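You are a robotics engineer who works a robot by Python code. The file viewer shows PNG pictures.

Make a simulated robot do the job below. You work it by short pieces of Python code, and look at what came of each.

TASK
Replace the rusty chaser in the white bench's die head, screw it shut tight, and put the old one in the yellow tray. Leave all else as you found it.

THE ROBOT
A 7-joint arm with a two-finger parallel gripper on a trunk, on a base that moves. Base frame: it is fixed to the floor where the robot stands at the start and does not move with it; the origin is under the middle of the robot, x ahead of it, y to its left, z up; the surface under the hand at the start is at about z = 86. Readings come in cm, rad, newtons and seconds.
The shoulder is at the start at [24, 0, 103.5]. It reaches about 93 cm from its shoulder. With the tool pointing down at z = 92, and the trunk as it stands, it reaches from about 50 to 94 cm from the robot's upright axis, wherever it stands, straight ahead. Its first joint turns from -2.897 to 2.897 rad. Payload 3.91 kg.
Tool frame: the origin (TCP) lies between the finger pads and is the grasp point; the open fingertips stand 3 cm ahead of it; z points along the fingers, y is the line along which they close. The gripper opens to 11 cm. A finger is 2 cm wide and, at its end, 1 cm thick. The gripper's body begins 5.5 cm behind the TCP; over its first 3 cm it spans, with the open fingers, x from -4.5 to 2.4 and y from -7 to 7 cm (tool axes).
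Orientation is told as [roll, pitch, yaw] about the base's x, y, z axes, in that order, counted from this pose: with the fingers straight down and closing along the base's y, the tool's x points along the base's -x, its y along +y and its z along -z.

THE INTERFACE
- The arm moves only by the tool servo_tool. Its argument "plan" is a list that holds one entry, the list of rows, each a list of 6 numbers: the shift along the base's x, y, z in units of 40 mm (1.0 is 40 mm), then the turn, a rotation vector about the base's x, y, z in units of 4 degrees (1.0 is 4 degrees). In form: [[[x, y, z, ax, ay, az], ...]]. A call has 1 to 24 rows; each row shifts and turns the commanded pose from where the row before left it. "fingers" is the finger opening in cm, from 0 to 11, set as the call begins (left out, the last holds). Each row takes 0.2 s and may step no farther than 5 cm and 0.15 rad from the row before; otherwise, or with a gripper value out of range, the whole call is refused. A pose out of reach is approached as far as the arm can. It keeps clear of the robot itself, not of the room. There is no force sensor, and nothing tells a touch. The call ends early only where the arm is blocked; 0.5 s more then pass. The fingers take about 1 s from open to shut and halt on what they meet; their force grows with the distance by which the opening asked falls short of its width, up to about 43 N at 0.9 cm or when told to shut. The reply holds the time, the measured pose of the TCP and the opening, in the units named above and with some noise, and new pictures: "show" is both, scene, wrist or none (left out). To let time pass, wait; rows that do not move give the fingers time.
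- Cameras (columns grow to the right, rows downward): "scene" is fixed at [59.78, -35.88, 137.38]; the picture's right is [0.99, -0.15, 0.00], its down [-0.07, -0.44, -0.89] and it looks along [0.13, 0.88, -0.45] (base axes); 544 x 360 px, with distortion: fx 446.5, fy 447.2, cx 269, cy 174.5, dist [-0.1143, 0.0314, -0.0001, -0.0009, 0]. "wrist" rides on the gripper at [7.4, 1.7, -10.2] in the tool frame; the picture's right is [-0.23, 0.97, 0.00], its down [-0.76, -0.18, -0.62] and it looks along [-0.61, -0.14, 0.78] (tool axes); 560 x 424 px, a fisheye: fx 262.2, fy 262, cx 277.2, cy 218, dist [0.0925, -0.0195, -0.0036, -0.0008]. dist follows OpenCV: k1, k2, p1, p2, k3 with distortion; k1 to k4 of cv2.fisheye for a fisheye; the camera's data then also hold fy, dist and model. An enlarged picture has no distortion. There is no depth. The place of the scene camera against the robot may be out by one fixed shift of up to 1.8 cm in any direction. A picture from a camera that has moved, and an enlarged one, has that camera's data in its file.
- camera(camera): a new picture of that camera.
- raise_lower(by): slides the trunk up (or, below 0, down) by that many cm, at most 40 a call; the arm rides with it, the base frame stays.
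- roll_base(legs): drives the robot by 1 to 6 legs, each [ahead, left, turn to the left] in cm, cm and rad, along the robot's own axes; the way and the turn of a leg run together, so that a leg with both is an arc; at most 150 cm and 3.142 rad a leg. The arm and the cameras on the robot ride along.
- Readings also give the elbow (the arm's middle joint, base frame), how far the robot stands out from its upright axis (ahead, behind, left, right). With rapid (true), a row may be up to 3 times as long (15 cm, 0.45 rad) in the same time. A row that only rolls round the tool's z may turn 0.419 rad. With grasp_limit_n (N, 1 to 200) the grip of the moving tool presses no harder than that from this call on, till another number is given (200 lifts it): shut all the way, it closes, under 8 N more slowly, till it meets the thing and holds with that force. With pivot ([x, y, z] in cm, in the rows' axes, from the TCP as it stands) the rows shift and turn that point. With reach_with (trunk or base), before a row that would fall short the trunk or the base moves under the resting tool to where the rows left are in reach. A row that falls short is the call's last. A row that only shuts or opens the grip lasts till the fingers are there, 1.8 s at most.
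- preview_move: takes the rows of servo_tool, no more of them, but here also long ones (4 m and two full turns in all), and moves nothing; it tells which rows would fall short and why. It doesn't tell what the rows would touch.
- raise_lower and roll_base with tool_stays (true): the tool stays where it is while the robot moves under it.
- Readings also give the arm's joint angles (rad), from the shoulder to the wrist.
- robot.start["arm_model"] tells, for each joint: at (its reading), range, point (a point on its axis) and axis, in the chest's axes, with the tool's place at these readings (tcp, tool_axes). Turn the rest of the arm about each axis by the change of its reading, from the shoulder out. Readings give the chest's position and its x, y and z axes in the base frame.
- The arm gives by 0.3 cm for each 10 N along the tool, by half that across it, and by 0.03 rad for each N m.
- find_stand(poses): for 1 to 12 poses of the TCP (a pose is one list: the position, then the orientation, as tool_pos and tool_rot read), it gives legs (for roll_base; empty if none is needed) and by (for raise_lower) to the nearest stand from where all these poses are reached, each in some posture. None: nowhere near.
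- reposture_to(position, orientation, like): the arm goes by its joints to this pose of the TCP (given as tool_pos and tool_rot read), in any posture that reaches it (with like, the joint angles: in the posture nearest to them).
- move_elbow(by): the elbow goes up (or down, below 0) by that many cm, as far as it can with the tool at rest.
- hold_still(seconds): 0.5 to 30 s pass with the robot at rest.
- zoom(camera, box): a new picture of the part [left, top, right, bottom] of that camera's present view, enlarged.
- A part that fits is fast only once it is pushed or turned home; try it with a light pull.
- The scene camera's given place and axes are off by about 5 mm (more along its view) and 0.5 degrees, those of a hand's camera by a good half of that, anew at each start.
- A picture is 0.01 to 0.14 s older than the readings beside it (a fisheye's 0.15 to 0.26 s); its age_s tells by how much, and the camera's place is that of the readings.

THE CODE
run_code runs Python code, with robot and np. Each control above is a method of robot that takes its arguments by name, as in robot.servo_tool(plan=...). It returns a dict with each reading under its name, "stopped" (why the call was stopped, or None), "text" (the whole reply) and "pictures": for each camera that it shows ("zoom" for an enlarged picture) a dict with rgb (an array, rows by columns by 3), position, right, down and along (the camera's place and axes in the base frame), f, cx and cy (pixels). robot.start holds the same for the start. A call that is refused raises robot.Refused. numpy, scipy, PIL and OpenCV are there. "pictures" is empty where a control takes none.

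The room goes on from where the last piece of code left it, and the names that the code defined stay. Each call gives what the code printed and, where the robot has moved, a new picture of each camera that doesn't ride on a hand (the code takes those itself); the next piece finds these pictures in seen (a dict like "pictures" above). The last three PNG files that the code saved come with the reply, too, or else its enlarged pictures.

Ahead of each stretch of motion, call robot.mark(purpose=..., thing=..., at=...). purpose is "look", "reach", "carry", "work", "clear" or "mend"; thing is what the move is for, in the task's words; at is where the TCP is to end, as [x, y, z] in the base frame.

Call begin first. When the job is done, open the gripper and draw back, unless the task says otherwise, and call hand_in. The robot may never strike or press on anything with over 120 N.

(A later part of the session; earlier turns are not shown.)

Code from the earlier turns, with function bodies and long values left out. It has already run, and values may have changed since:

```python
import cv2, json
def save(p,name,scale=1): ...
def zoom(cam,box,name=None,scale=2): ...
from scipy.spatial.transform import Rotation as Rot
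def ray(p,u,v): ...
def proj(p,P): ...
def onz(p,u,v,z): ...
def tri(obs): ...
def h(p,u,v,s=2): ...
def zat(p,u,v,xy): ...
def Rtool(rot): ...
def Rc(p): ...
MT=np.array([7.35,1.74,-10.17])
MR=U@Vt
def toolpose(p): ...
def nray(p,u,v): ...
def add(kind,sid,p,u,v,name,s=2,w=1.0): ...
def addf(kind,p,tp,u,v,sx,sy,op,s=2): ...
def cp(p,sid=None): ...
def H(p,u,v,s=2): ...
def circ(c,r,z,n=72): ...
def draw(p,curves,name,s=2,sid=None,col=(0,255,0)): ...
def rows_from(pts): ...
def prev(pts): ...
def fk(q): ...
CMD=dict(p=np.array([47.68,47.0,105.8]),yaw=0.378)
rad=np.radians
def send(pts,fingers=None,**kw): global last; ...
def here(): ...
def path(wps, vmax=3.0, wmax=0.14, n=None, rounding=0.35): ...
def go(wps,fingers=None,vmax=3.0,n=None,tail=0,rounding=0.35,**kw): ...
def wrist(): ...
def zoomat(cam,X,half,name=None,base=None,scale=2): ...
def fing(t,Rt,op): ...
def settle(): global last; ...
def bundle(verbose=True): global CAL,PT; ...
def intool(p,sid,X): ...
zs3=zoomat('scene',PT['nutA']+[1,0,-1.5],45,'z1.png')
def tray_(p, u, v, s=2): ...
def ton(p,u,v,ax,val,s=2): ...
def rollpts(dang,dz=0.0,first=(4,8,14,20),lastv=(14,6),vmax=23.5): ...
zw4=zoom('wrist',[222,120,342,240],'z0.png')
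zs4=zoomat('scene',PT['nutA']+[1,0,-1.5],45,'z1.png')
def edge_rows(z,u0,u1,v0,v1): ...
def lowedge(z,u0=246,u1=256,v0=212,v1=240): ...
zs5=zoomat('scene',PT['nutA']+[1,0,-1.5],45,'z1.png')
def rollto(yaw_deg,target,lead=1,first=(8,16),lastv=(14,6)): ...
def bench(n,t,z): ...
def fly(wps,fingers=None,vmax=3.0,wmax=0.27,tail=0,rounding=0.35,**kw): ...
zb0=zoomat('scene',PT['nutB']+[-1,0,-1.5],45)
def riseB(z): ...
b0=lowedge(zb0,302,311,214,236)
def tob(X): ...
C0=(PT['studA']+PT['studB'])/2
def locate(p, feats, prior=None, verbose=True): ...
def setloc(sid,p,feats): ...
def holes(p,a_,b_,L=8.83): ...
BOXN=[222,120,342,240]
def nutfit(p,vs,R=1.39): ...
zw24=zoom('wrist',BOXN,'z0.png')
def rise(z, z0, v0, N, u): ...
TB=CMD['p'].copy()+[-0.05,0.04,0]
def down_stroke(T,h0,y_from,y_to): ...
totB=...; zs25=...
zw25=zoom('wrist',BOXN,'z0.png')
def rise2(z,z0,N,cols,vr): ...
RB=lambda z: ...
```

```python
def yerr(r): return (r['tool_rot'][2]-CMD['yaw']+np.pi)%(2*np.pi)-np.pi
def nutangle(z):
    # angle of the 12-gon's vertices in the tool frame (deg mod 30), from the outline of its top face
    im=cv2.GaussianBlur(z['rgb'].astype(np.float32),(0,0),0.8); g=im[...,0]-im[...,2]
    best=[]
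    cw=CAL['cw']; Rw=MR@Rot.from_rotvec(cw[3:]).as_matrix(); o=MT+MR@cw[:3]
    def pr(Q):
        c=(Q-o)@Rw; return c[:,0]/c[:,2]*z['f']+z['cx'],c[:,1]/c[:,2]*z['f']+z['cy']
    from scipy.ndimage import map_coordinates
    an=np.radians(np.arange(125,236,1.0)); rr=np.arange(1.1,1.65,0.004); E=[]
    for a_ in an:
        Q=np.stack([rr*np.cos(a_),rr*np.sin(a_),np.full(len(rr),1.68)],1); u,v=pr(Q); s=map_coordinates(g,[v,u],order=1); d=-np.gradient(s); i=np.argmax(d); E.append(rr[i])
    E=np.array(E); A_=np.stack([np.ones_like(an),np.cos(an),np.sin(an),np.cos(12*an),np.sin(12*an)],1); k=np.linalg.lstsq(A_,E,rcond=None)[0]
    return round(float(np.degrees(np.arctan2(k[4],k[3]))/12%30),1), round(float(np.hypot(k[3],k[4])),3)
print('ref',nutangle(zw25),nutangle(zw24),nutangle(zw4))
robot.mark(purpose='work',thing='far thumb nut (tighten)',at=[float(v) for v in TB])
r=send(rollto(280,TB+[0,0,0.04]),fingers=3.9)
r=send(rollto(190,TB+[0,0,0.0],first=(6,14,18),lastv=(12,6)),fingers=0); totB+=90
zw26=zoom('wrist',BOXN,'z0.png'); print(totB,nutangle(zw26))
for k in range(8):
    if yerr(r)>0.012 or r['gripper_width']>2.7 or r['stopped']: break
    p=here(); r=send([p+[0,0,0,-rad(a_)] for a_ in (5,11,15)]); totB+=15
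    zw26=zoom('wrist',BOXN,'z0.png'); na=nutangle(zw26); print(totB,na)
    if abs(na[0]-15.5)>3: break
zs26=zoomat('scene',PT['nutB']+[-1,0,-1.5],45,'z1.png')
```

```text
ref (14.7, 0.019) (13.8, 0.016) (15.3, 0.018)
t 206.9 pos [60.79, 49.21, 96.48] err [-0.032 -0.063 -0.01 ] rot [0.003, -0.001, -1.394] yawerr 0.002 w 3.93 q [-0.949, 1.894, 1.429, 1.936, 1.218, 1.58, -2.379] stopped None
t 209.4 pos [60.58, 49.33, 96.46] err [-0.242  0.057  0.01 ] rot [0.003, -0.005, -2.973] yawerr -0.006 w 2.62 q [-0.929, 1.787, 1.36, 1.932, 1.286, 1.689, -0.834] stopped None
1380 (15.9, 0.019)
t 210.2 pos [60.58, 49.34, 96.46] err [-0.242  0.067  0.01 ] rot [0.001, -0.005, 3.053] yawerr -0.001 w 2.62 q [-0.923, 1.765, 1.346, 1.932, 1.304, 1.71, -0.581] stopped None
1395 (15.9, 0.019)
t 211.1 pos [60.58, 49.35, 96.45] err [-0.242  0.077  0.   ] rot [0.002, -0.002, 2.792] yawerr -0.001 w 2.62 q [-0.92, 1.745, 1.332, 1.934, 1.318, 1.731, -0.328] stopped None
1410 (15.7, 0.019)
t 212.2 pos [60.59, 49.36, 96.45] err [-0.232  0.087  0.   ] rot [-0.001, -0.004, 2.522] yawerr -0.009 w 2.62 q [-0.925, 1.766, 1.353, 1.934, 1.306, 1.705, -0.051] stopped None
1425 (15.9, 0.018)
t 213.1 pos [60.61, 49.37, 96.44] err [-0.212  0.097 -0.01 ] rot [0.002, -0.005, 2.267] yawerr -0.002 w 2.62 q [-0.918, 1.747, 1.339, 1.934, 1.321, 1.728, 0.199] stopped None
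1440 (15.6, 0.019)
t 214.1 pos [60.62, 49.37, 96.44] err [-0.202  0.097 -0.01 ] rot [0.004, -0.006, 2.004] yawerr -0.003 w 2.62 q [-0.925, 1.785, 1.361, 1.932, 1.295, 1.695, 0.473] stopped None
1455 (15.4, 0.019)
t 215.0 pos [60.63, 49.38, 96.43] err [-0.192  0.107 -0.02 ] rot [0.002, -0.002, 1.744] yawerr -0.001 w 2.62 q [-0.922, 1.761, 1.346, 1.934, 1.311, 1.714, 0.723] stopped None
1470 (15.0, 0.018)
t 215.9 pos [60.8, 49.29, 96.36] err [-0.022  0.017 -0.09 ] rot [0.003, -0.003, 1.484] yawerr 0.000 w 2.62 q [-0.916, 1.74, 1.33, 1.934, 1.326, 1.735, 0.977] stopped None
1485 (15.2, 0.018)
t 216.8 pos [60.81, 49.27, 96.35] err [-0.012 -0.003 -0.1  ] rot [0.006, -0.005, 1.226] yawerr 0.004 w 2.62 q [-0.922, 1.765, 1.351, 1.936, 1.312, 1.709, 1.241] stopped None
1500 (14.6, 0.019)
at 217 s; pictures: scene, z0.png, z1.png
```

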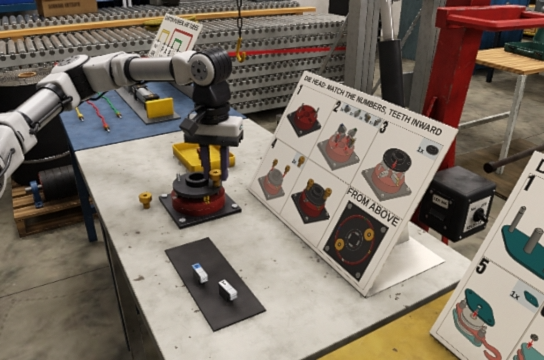

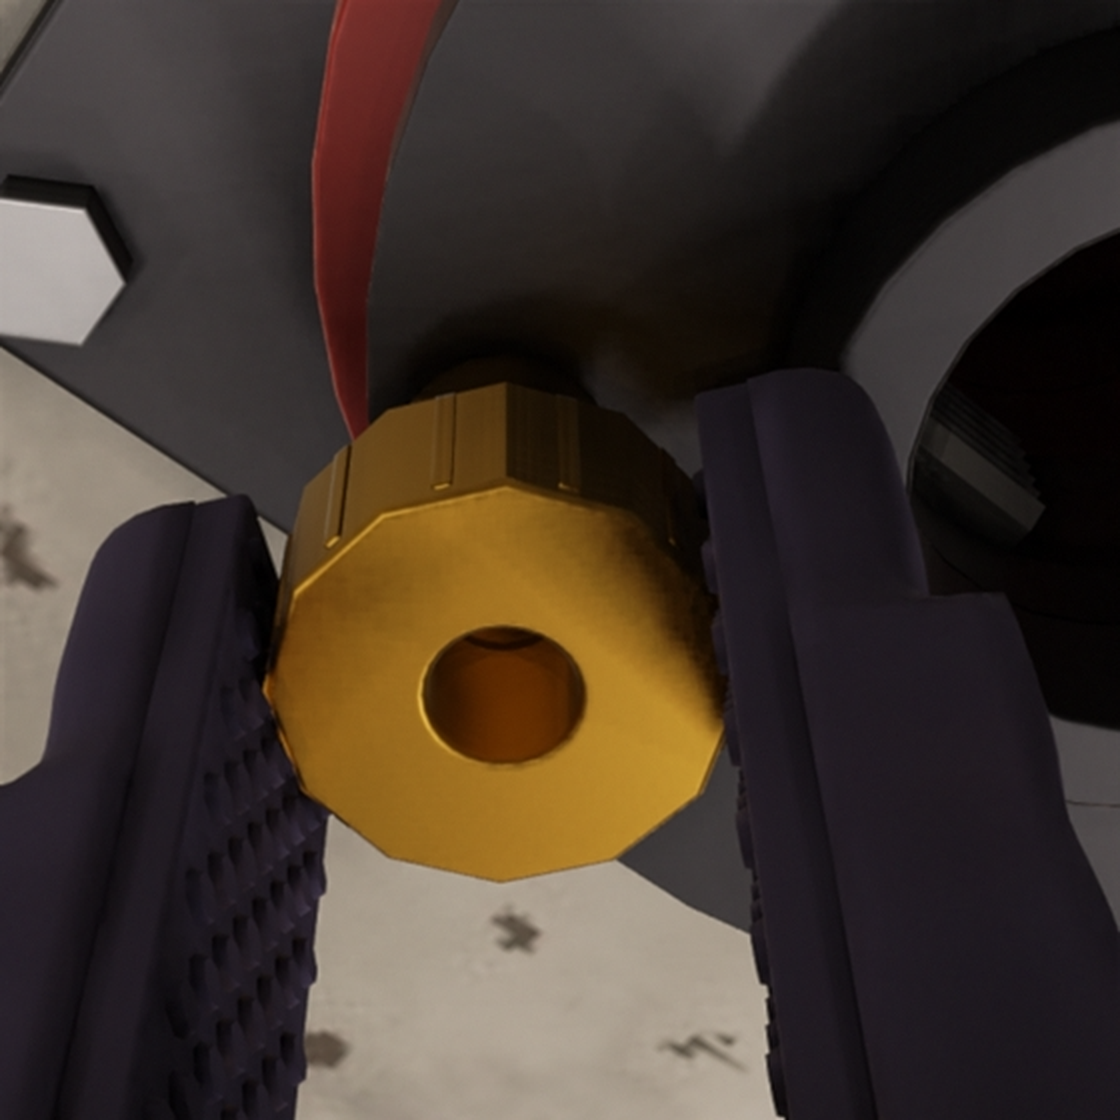

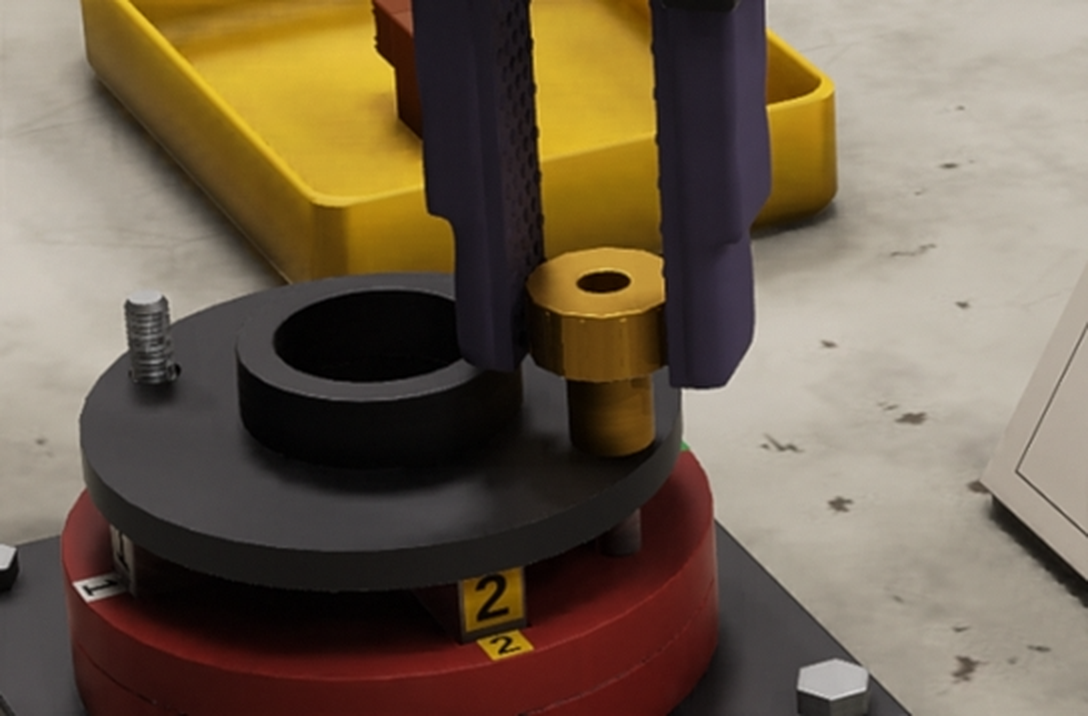

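```python
for k in range(5):
    p=here(); r=send([p+[0,0,0,-rad(a_)] for a_ in (5,11,15)]); totB+=15
    zw26=zoom('wrist',BOXN,'z0.png'); na=nutangle(zw26); print(totB,na)
    if abs(na[0]-15.5)>3.5 or yerr(r)>0.015 or r['gripper_width']>2.7 or r['stopped']: break
zs26=zoomat('scene',PT['nutB']+[-1,0,-1.5],45,'z1.png')
```

```text
t 217.6 pos [60.82, 49.25, 96.35] err [-0.002 -0.023 -0.1  ] rot [0.005, 0.001, 0.973] yawerr 0.013 w 2.62 q [-0.916, 1.74, 1.335, 1.932, 1.325, 1.731, 1.491] stopped None
1515 (12.6, 0.019)
t 218.6 pos [60.89, 49.24, 96.32] err [ 0.068 -0.033 -0.13 ] rot [0.003, -0.001, 0.707] yawerr 0.009 w 2.67 q [-0.927, 1.784, 1.36, 1.934, 1.297, 1.691, 1.77] stopped None
1530 (6.7, 0.018)
at 219 s; pictures: scene, z0.png, z1.png
```

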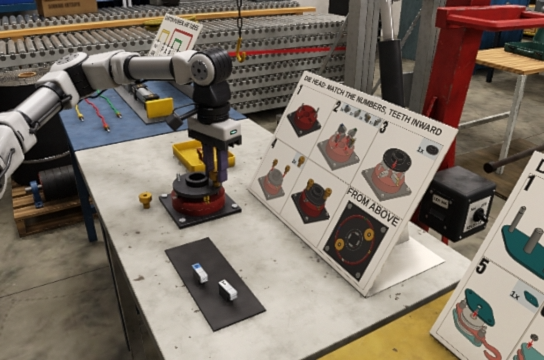

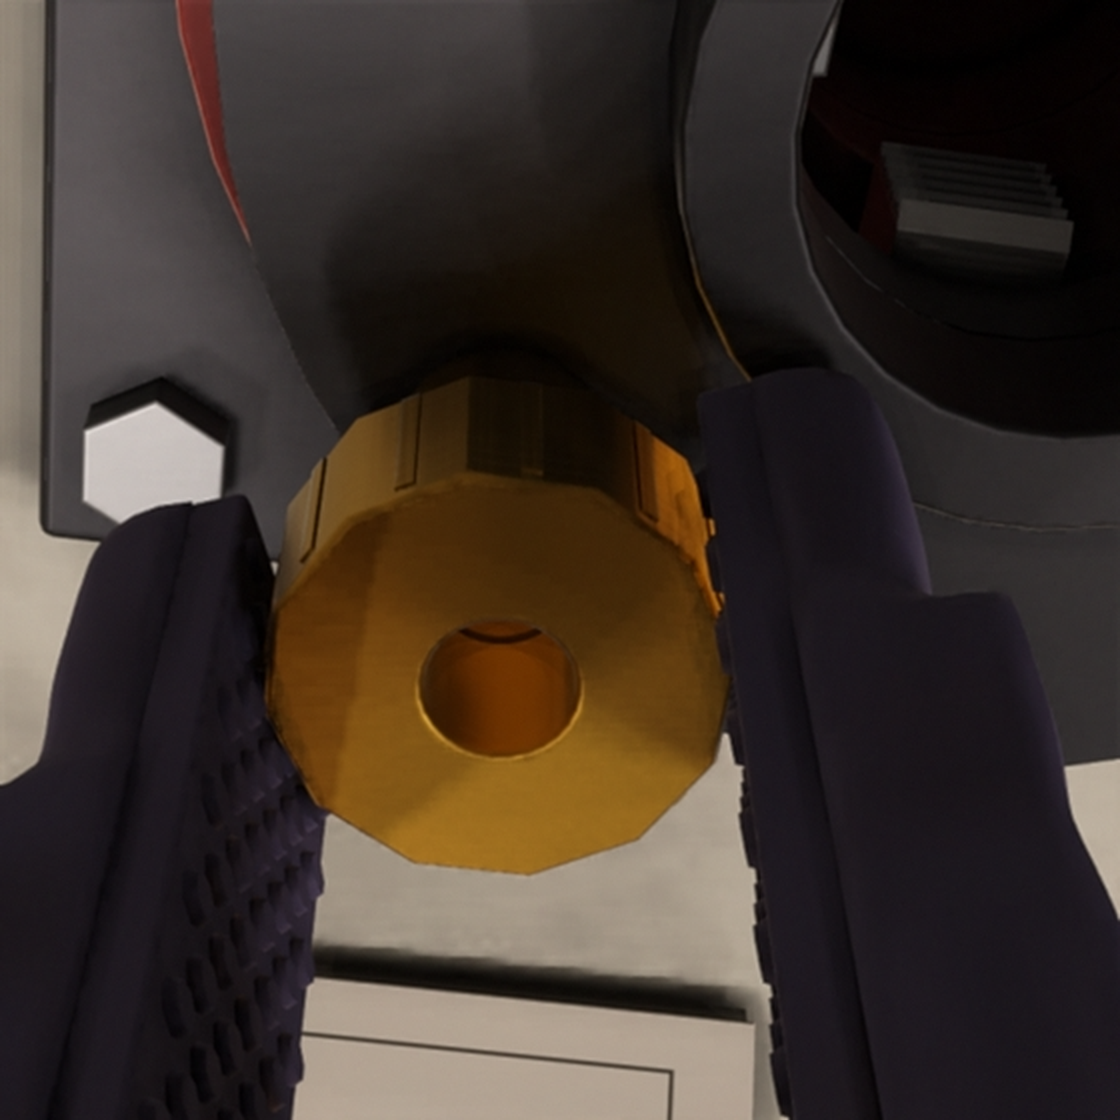

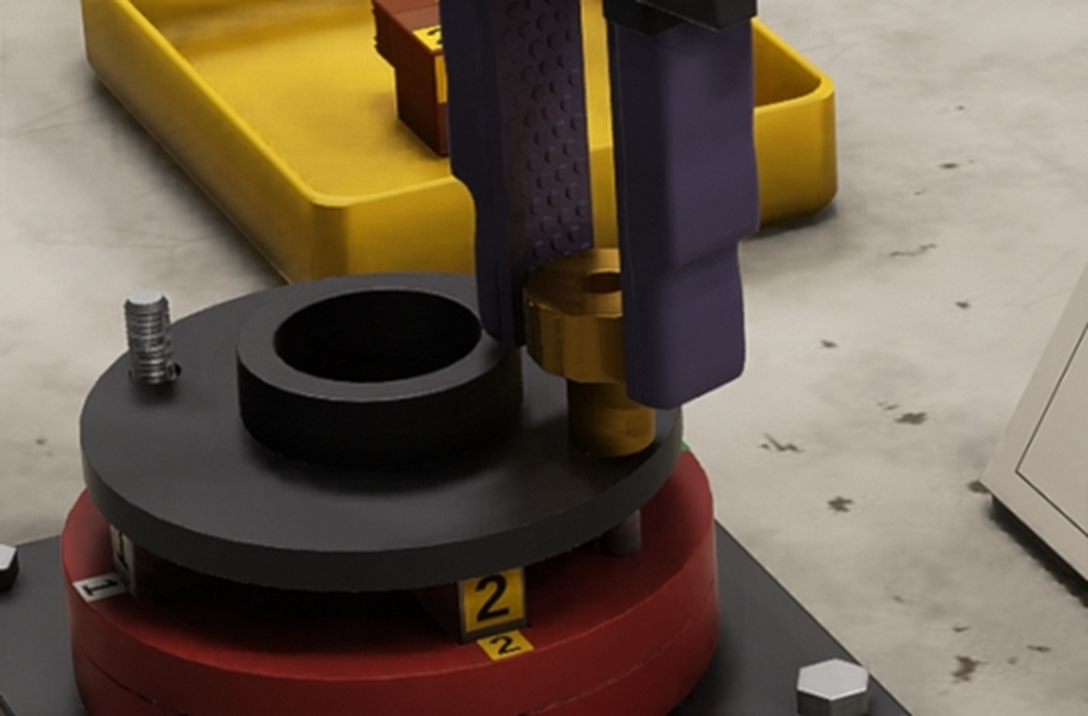

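```python
p=here(); r=send([p+[0,0,0,-rad(a_)] for a_ in (4,9,12)]); totB+=12
zw26=zoom('wrist',BOXN,'z0.png'); print(totB,nutangle(zw26))
zs26=zoomat('scene',PT['nutB']+[-1,0,-1.5],45,'z1.png')
```

```text
t 219.5 pos [60.87, 49.2, 96.33] err [ 0.048 -0.073 -0.12 ] rot [0.005, 0.0, 0.499] yawerr 0.010 w 2.67 q [-0.92, 1.766, 1.347, 1.932, 1.311, 1.71, 1.97] stopped None
1542 (26.4, 0.018)
at 219 s; pictures: scene, z0.png, z1.png
```

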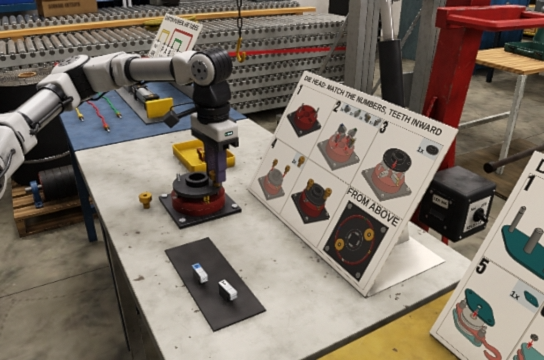

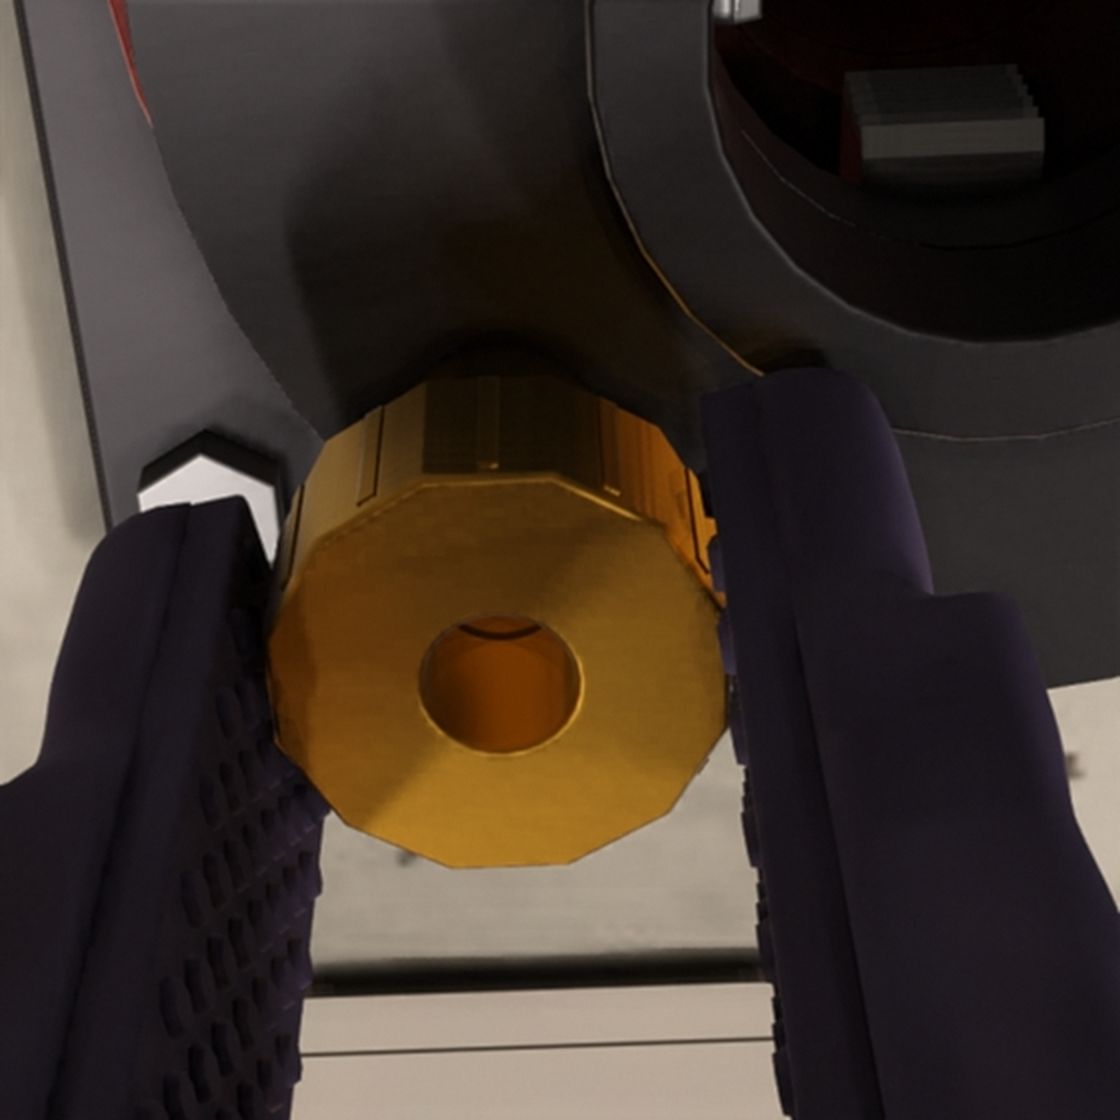

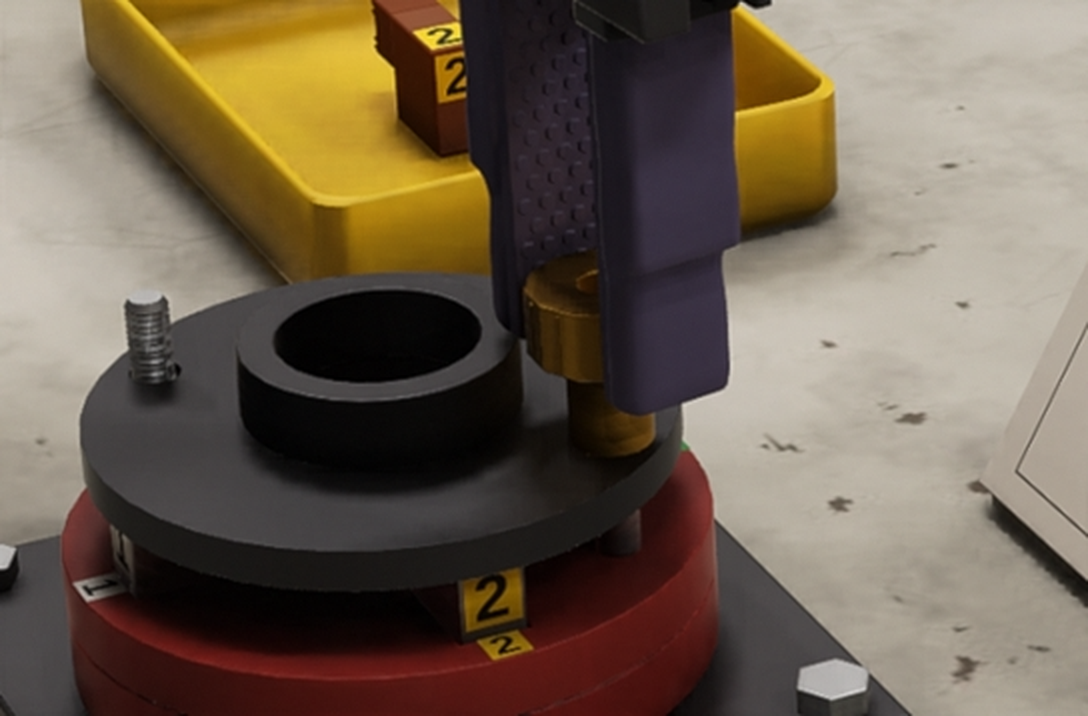

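```python
robot.mark(purpose='clear',thing='far thumb nut',at=[float(v) for v in CMD['p']+[0,0,3.0]])
p=here(); send([p,p+[0,0,0.6,0],p+[0,0,1.7,0],p+[0,0,2.9,0]],fingers=4.2)
pa_=PT['parkA']
robot.mark(purpose='reach',thing='near thumb nut',at=[float(pa_[0]),float(pa_[1]),90.75])
fly([(pa_[0],pa_[1],99.8,rad(160)),(pa_[0],pa_[1],93.1,rad(190))],vmax=2.4,rounding=0.4)
w27=settle(); zw27=zoom('wrist',BOXN,'z0.png'); zw27b=zoom('wrist',[140,0,420,280],'z1.png'); zs27=zoomat('scene',C0+[0,0,-1],50,'z2.png')
for n in ('parkA','boltNL','boltNR','plNL','plNR','lab1','studA'): print(n,(proj(cp(zw27b),PT[n])[0]+.5)*2-.5)
```

```text
t 221.1 pos [60.88, 49.19, 99.38] err [ 0.058 -0.083  0.03 ] rot [0.006, 0.0, 0.489] yawerr 0.000 w 4.15 q [-0.915, 1.799, 1.3, 1.899, 1.265, 1.749, 1.988] stopped None
t 224.4 pos [45.32, 52.08, 92.95] err [ 0.05   0.025 -0.15 ] rot [0.002, -0.004, -2.973] yawerr -0.006 w 4.15 q [-1.426, 1.878, 1.356, 2.381, 1.201, 1.494, -0.764] stopped None
rest: pos [45.31, 52.09, 92.9] err [ 0.04   0.035 -0.2  ] rot [0.002, -0.004, -2.974] w 4.15
parkA [551.378 763.706]
boltNL [410.787 548.915]
boltNR [1099.293  183.746]
plNL [397.279 611.807]
plNR [1152.827  230.219]
lab1 [728.059 363.985]
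studA [422.23  307.672]
at 225 s; pictures: scene, z0.png, z1.png, z2.png
```

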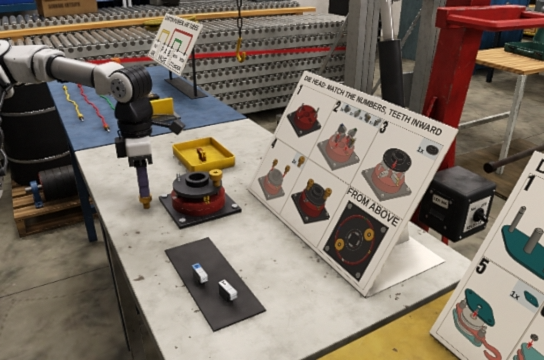

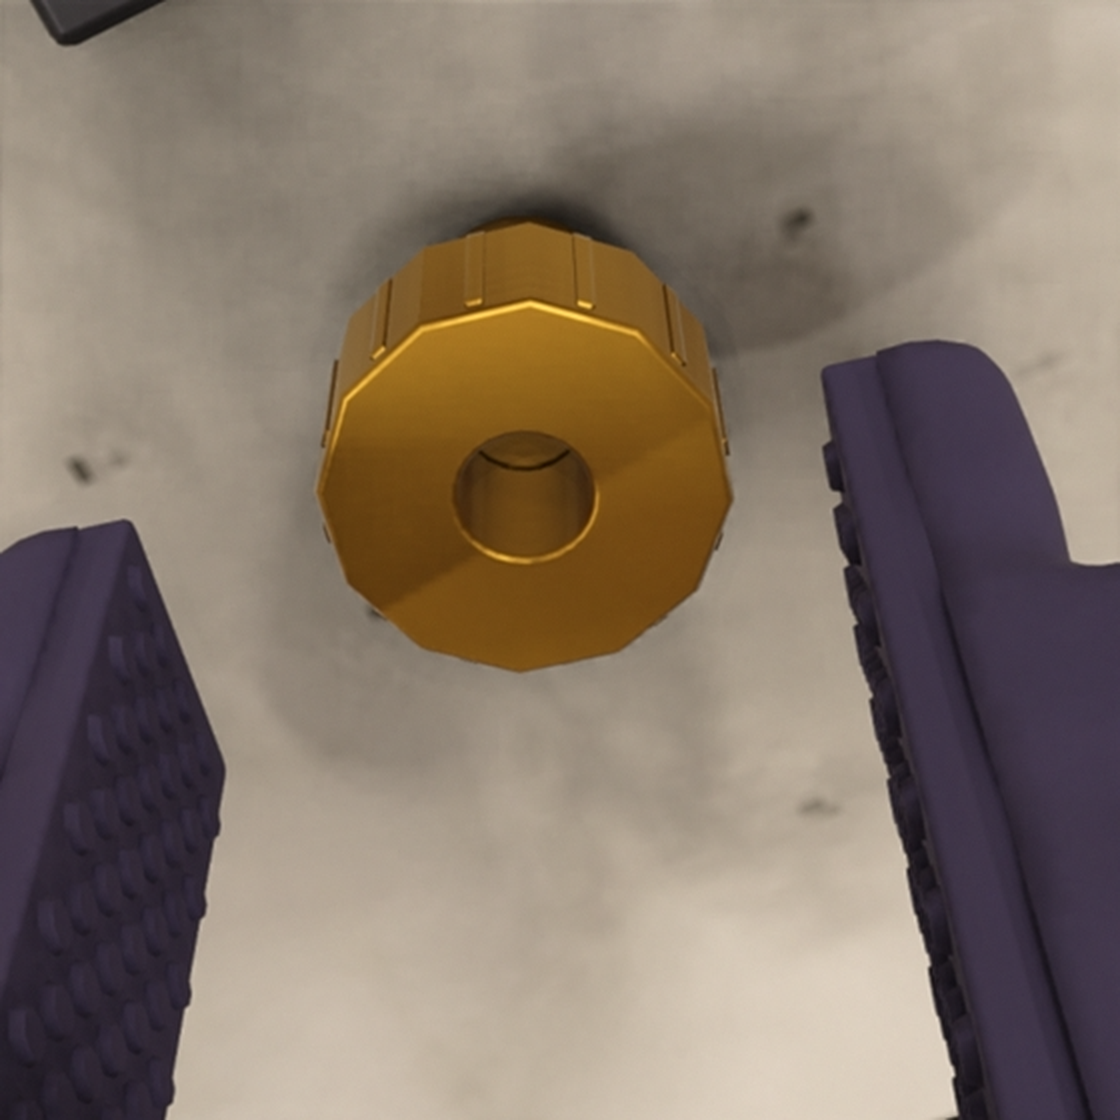

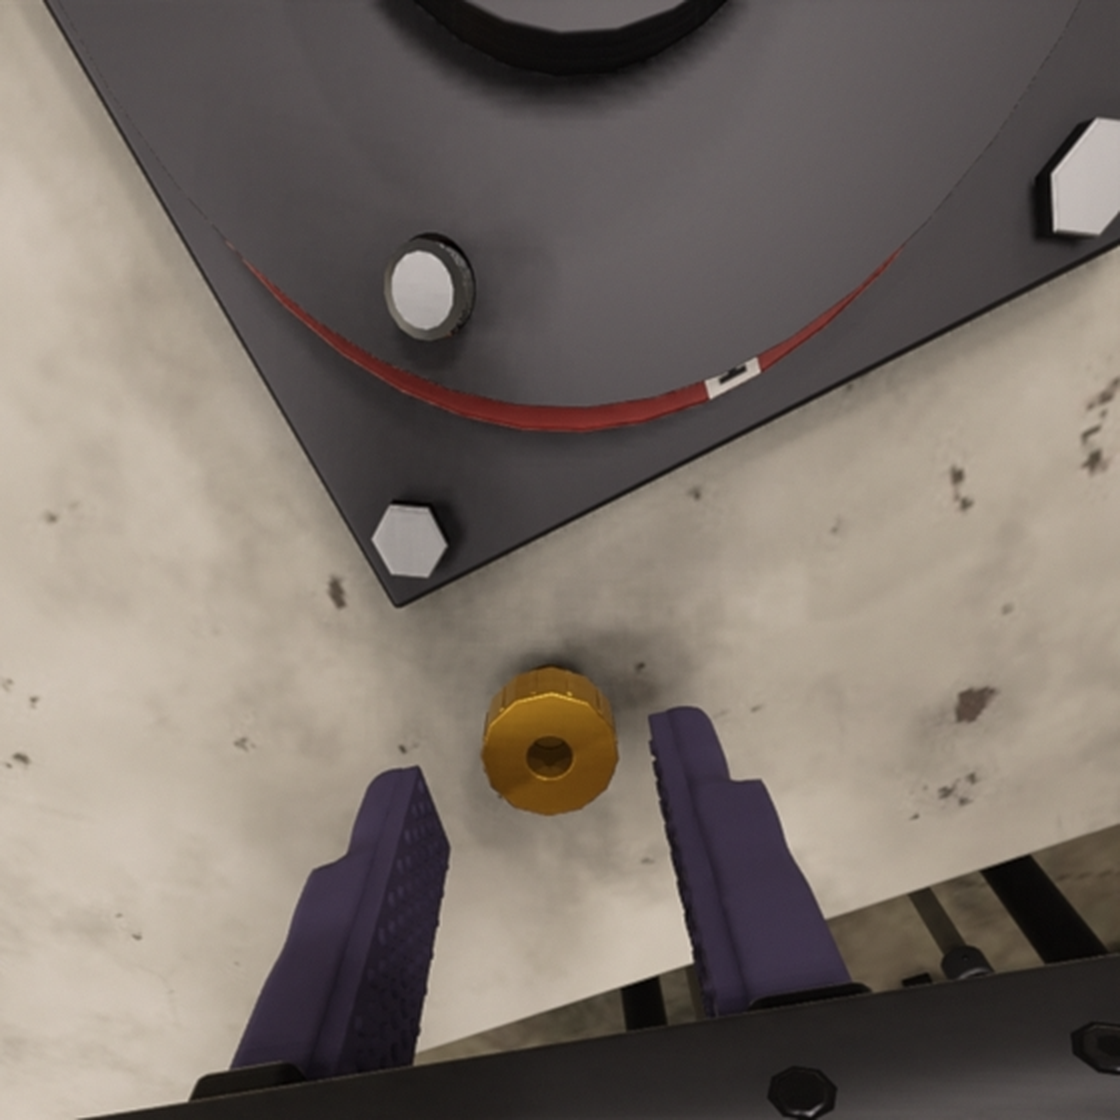

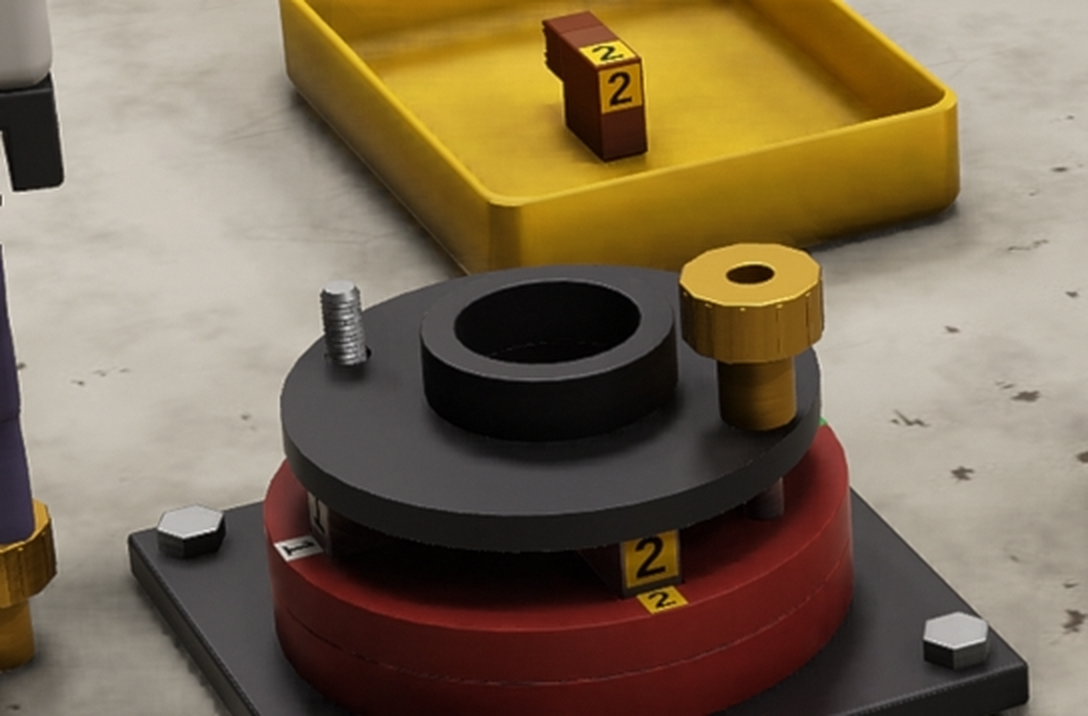

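```python
t,eu=setloc(27,w27,[(zw27,526,497,'parkA'),(zw27b,410,540,'boltNL'),(zw27b,422,290,'studA'),(zw27b,399,605,'plNL')])
d=PT['parkA']-t; print(d)
assert np.abs(d[:2]).max()<0.4 and -4.3<d[2]<-3.5
P27=CMD['p']+d+[0,0,1.62]
go([(*P27,rad(190))],n=4)
send([here()]*2,fingers=0)
sa=PT['studA']
robot.mark(purpose='carry',thing='near thumb nut',at=[float(sa[0]),float(sa[1]),97.0])
p=here(); HA=np.array([sa[0]+0.03,sa[1]-0.03,98.5])
go([(p[0],p[1],100.0,rad(245)),(HA[0],HA[1],100.6,rad(298)),(*HA,rad(310))],vmax=2.2,rounding=0.42)
w28=settle(); zw28=zoom('wrist',BOXN,'z0.png'); zw28b=zoom('wrist',[160,0,440,280],'z1.png'); zs28=zoomat('scene',sa+[0,0,1.0],24,'z2.png')
for n in ('nutB','boltNL','boltNR','boltFL','boltFR','m3','m4'): print(n,(proj(cp(zw28b),PT[n])[0]+.5)*2-.5)
```

```text
loc [0.   0.12 0.07] maxres 2.2 tool [45.177 52.227 92.98 ] bench [-10.382   5.261  92.98 ] deg [  -0.026   -0.241 -170.409]
[ 0.093 -0.171 -3.874]
t 226.0 pos [45.33, 51.8, 90.77] err [-0.033 -0.084 -0.076] rot [0.002, -0.004, -2.977] yawerr -0.010 w 4.15 q [-1.41, 1.861, 1.419, 2.402, 1.26, 1.459, -0.782] stopped None
t 227.0 pos [45.34, 51.81, 90.79] err [-0.023 -0.074 -0.056] rot [0.002, -0.003, -2.968] yawerr -0.001 w 2.62 q [-1.41, 1.862, 1.419, 2.402, 1.258, 1.457, -0.789] stopped None
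t 230.8 pos [52.66, 52.8, 98.32] err [-0.076 -0.04  -0.18 ] rot [-0.002, 0.001, -0.877] yawerr -0.004 w 2.62 q [-1.23, 1.946, 1.328, 2.114, 1.126, 1.573, -2.815] stopped None
rest: pos [52.67, 52.77, 98.28] err [-0.066 -0.07  -0.22 ] rot [-0.004, 0.001, -0.88] w 2.62
nutB [ 674.166 1011.956]
boltNL [350.817 526.048]
boltNR [349.535 897.368]
boltFL [807.834 569.368]
boltFR [682.792 921.943]
m3 [204.23  997.747]
m4 [ 420.763 1011.428]
at 231 s; pictures: scene, z0.png, z1.png, z2.png
```

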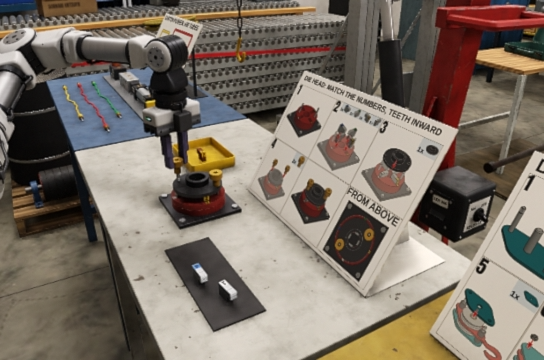

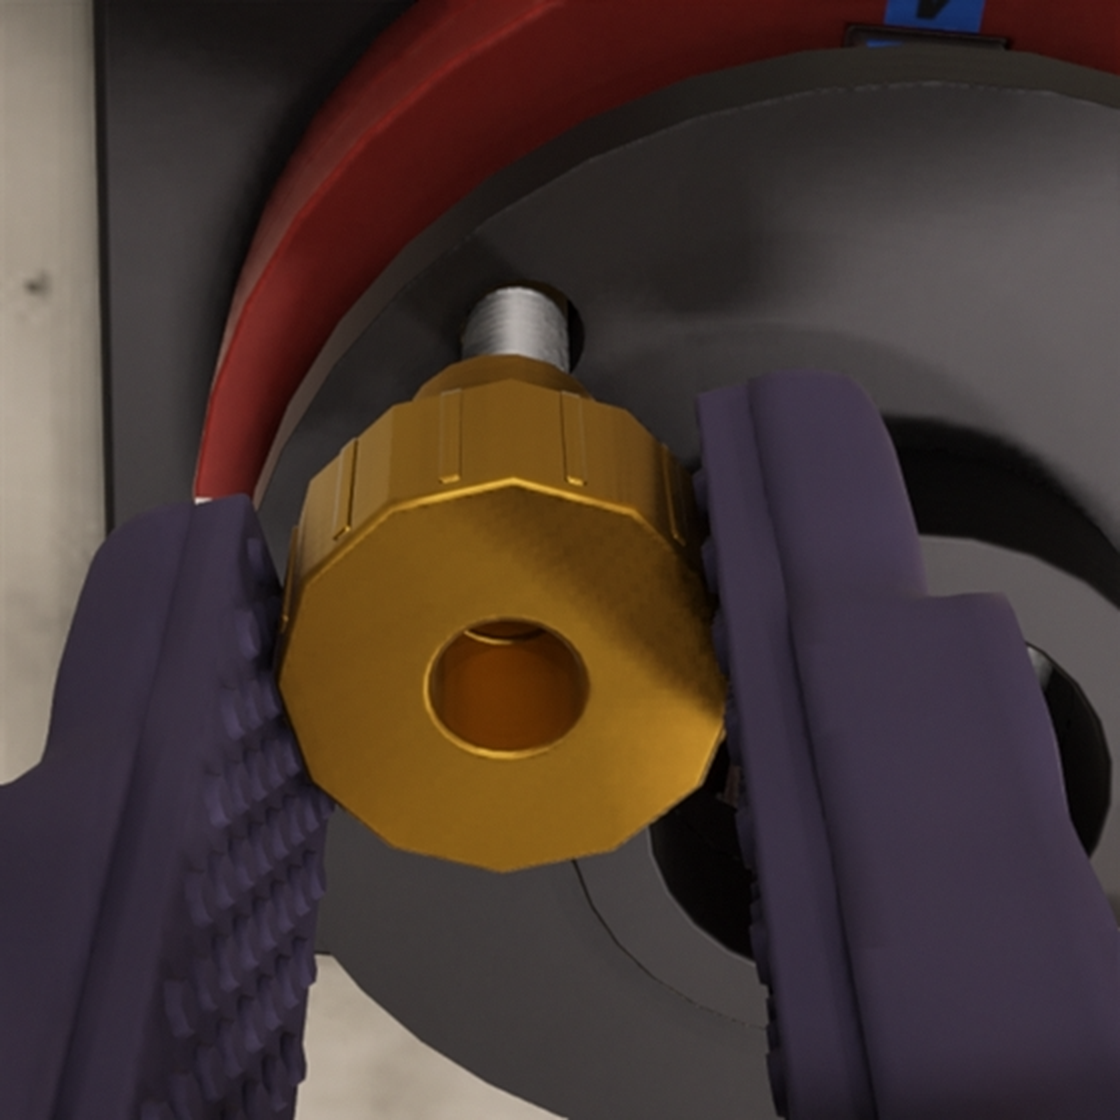

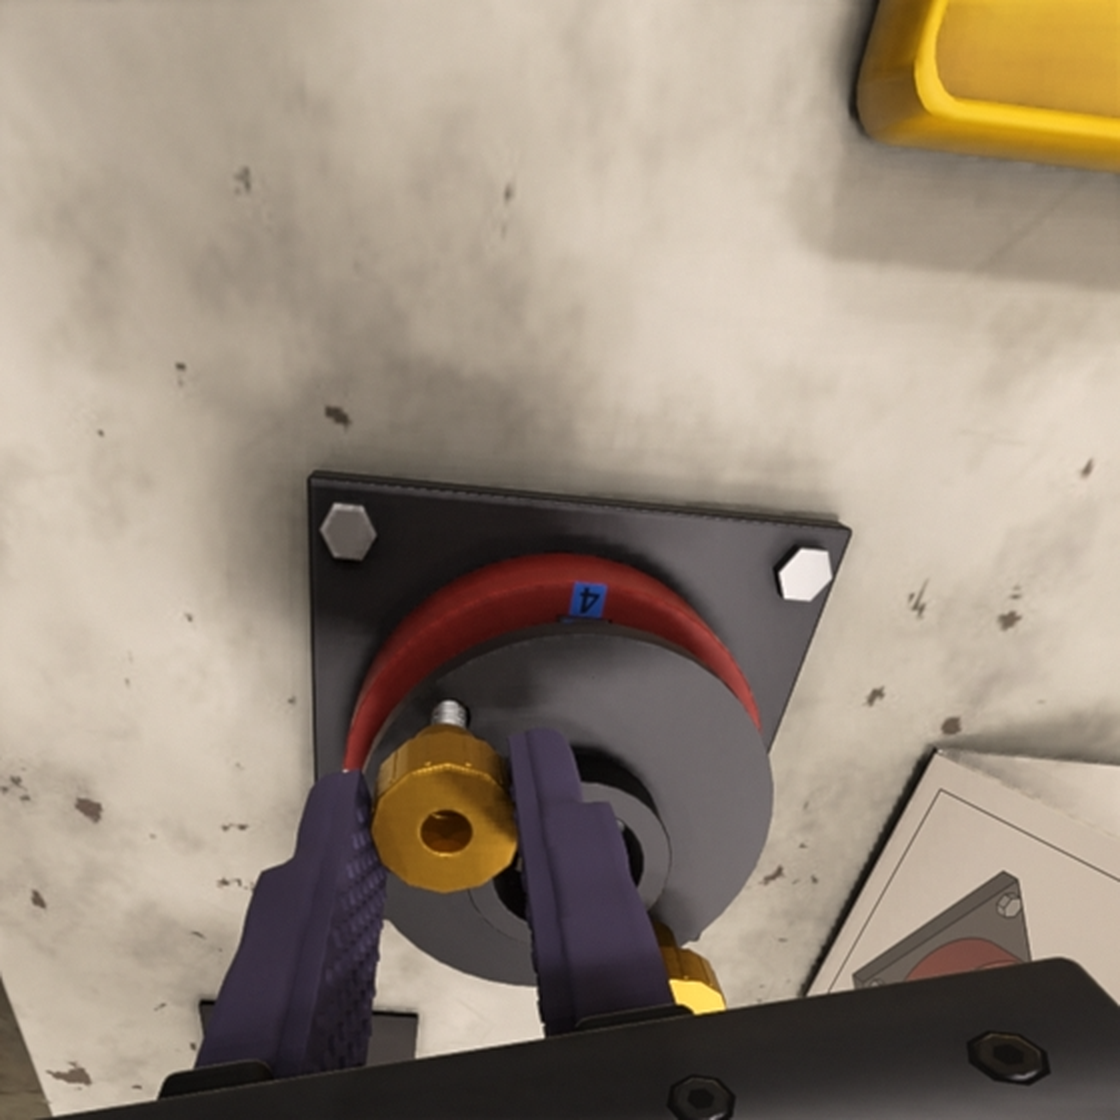

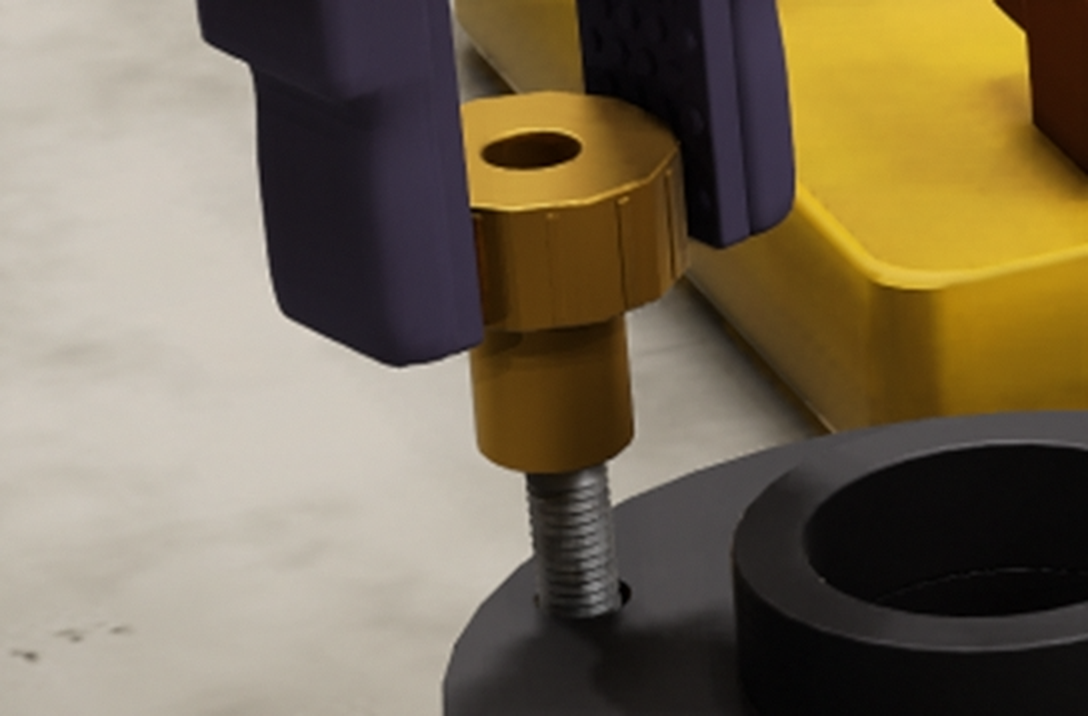

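```python
t,eu=setloc(28,w28,[(zw28b,348,532,'boltNL'),(zw28b,804,574,'boltFL'),(zw28b,200,1001,'m3'),(zw28b,417,1014,'m4'),(zw28b,309,478,'plNL')])
q=cp(zw28,28); qs=cp(zs28)
top,e=tri([h(q,508,687),h(qs,531,149)]); print('nut top',top,e,'stud',PT['studA'],PT['studA']-top)
cur=[circ(top,1.38,top[2]),circ(top,0.75,top[2]-3.04),circ(PT['studA'],0.4,93.0),circ(PT['studA'],0.4,91.85)]
draw(zs28,cur,'z2.png'); draw(zw28,cur,'z0.png',sid=28)
```

```text
loc [ 0.06 -0.12 -0.01] maxres 1.1 tool [52.711 52.861 98.497] bench [-3.13   3.121 98.497] deg [ -0.197   0.109 -50.342]
nut top [52.725 52.809 96.685] [0.03, 0.03] stud [52.706 52.87  93.398] [-0.019  0.061 -3.287]
at 231 s; pictures: z2.png, z0.png
```

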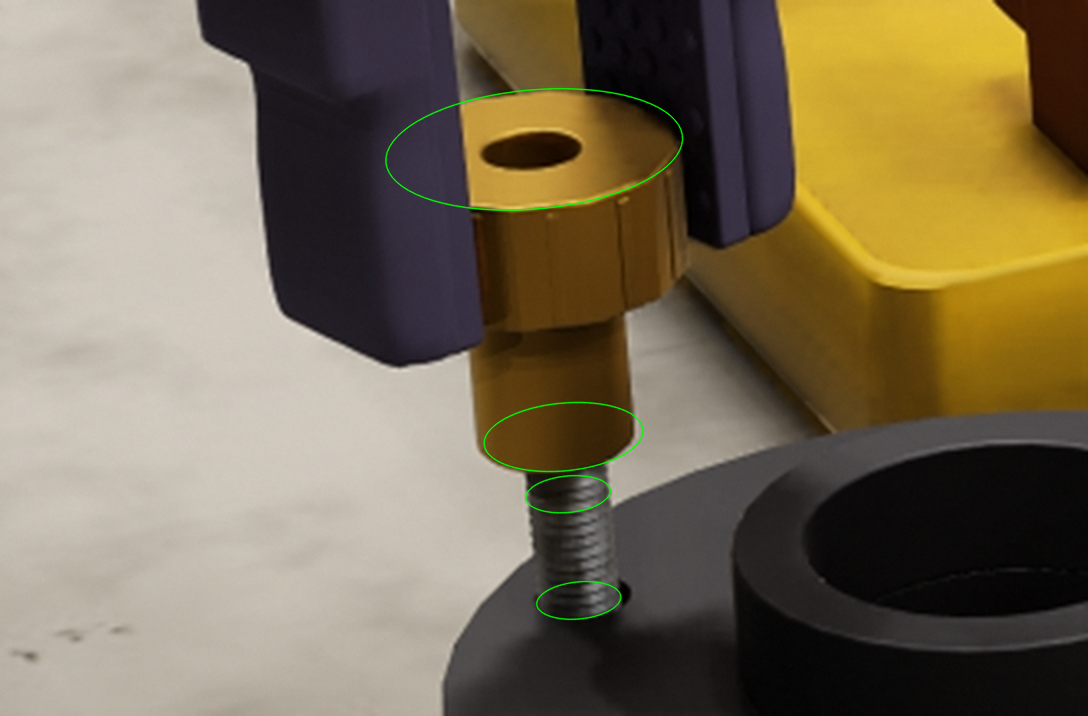

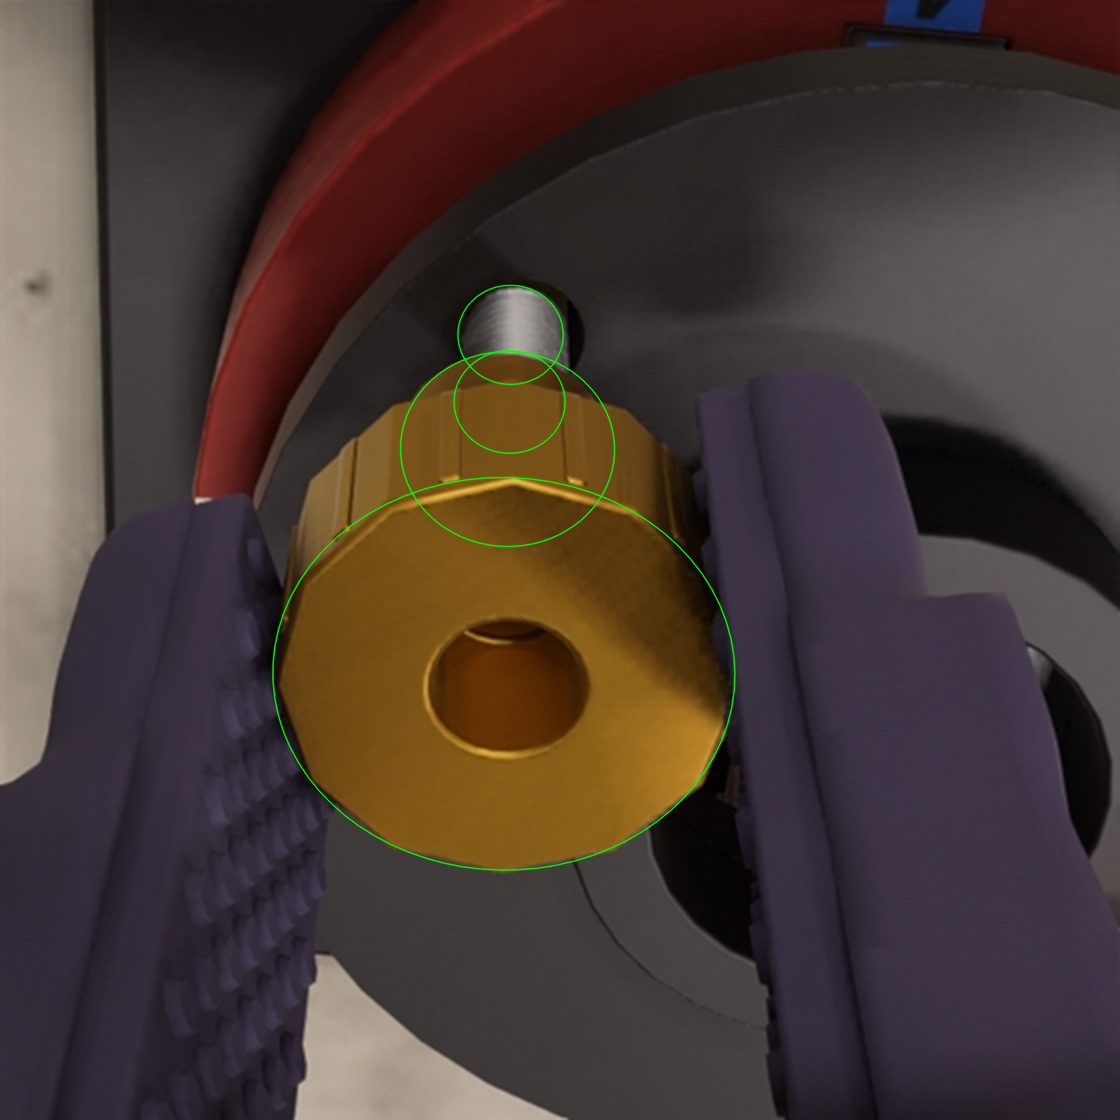

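```python
p=here(); p[:3]+=[0.05,0.07,0]
send([p+[0,0,-z,0] for z in (0.1,0.3,0.6,0.95,1.25,1.45,1.58)])
zs29=zoomat('scene',PT['nutA']+[1,0,-1.5],45,'z1.png'); zw29=zoom('wrist',BOXN,'z0.png')
def RA(z):
    try: return rise2(z,zs3,PT['nutA'],(262,266),(214,238))
    except Exception as e: return np.array([np.nan])
ra=RA(zs29); print(ra,RA(zs4),RA(zs5))
```

```text
t 232.8 pos [52.81, 52.81, 96.99] err [ 0.024 -0.1    0.07 ] rot [-0.004, 0.001, -0.881] yawerr -0.008 w 2.62 q [-1.225, 1.934, 1.36, 2.128, 1.15, 1.553, -2.819] stopped None
[0.451 0.431] [0.117 0.095] [0.118 0.095]
at 233 s; pictures: scene, z1.png, z0.png
```

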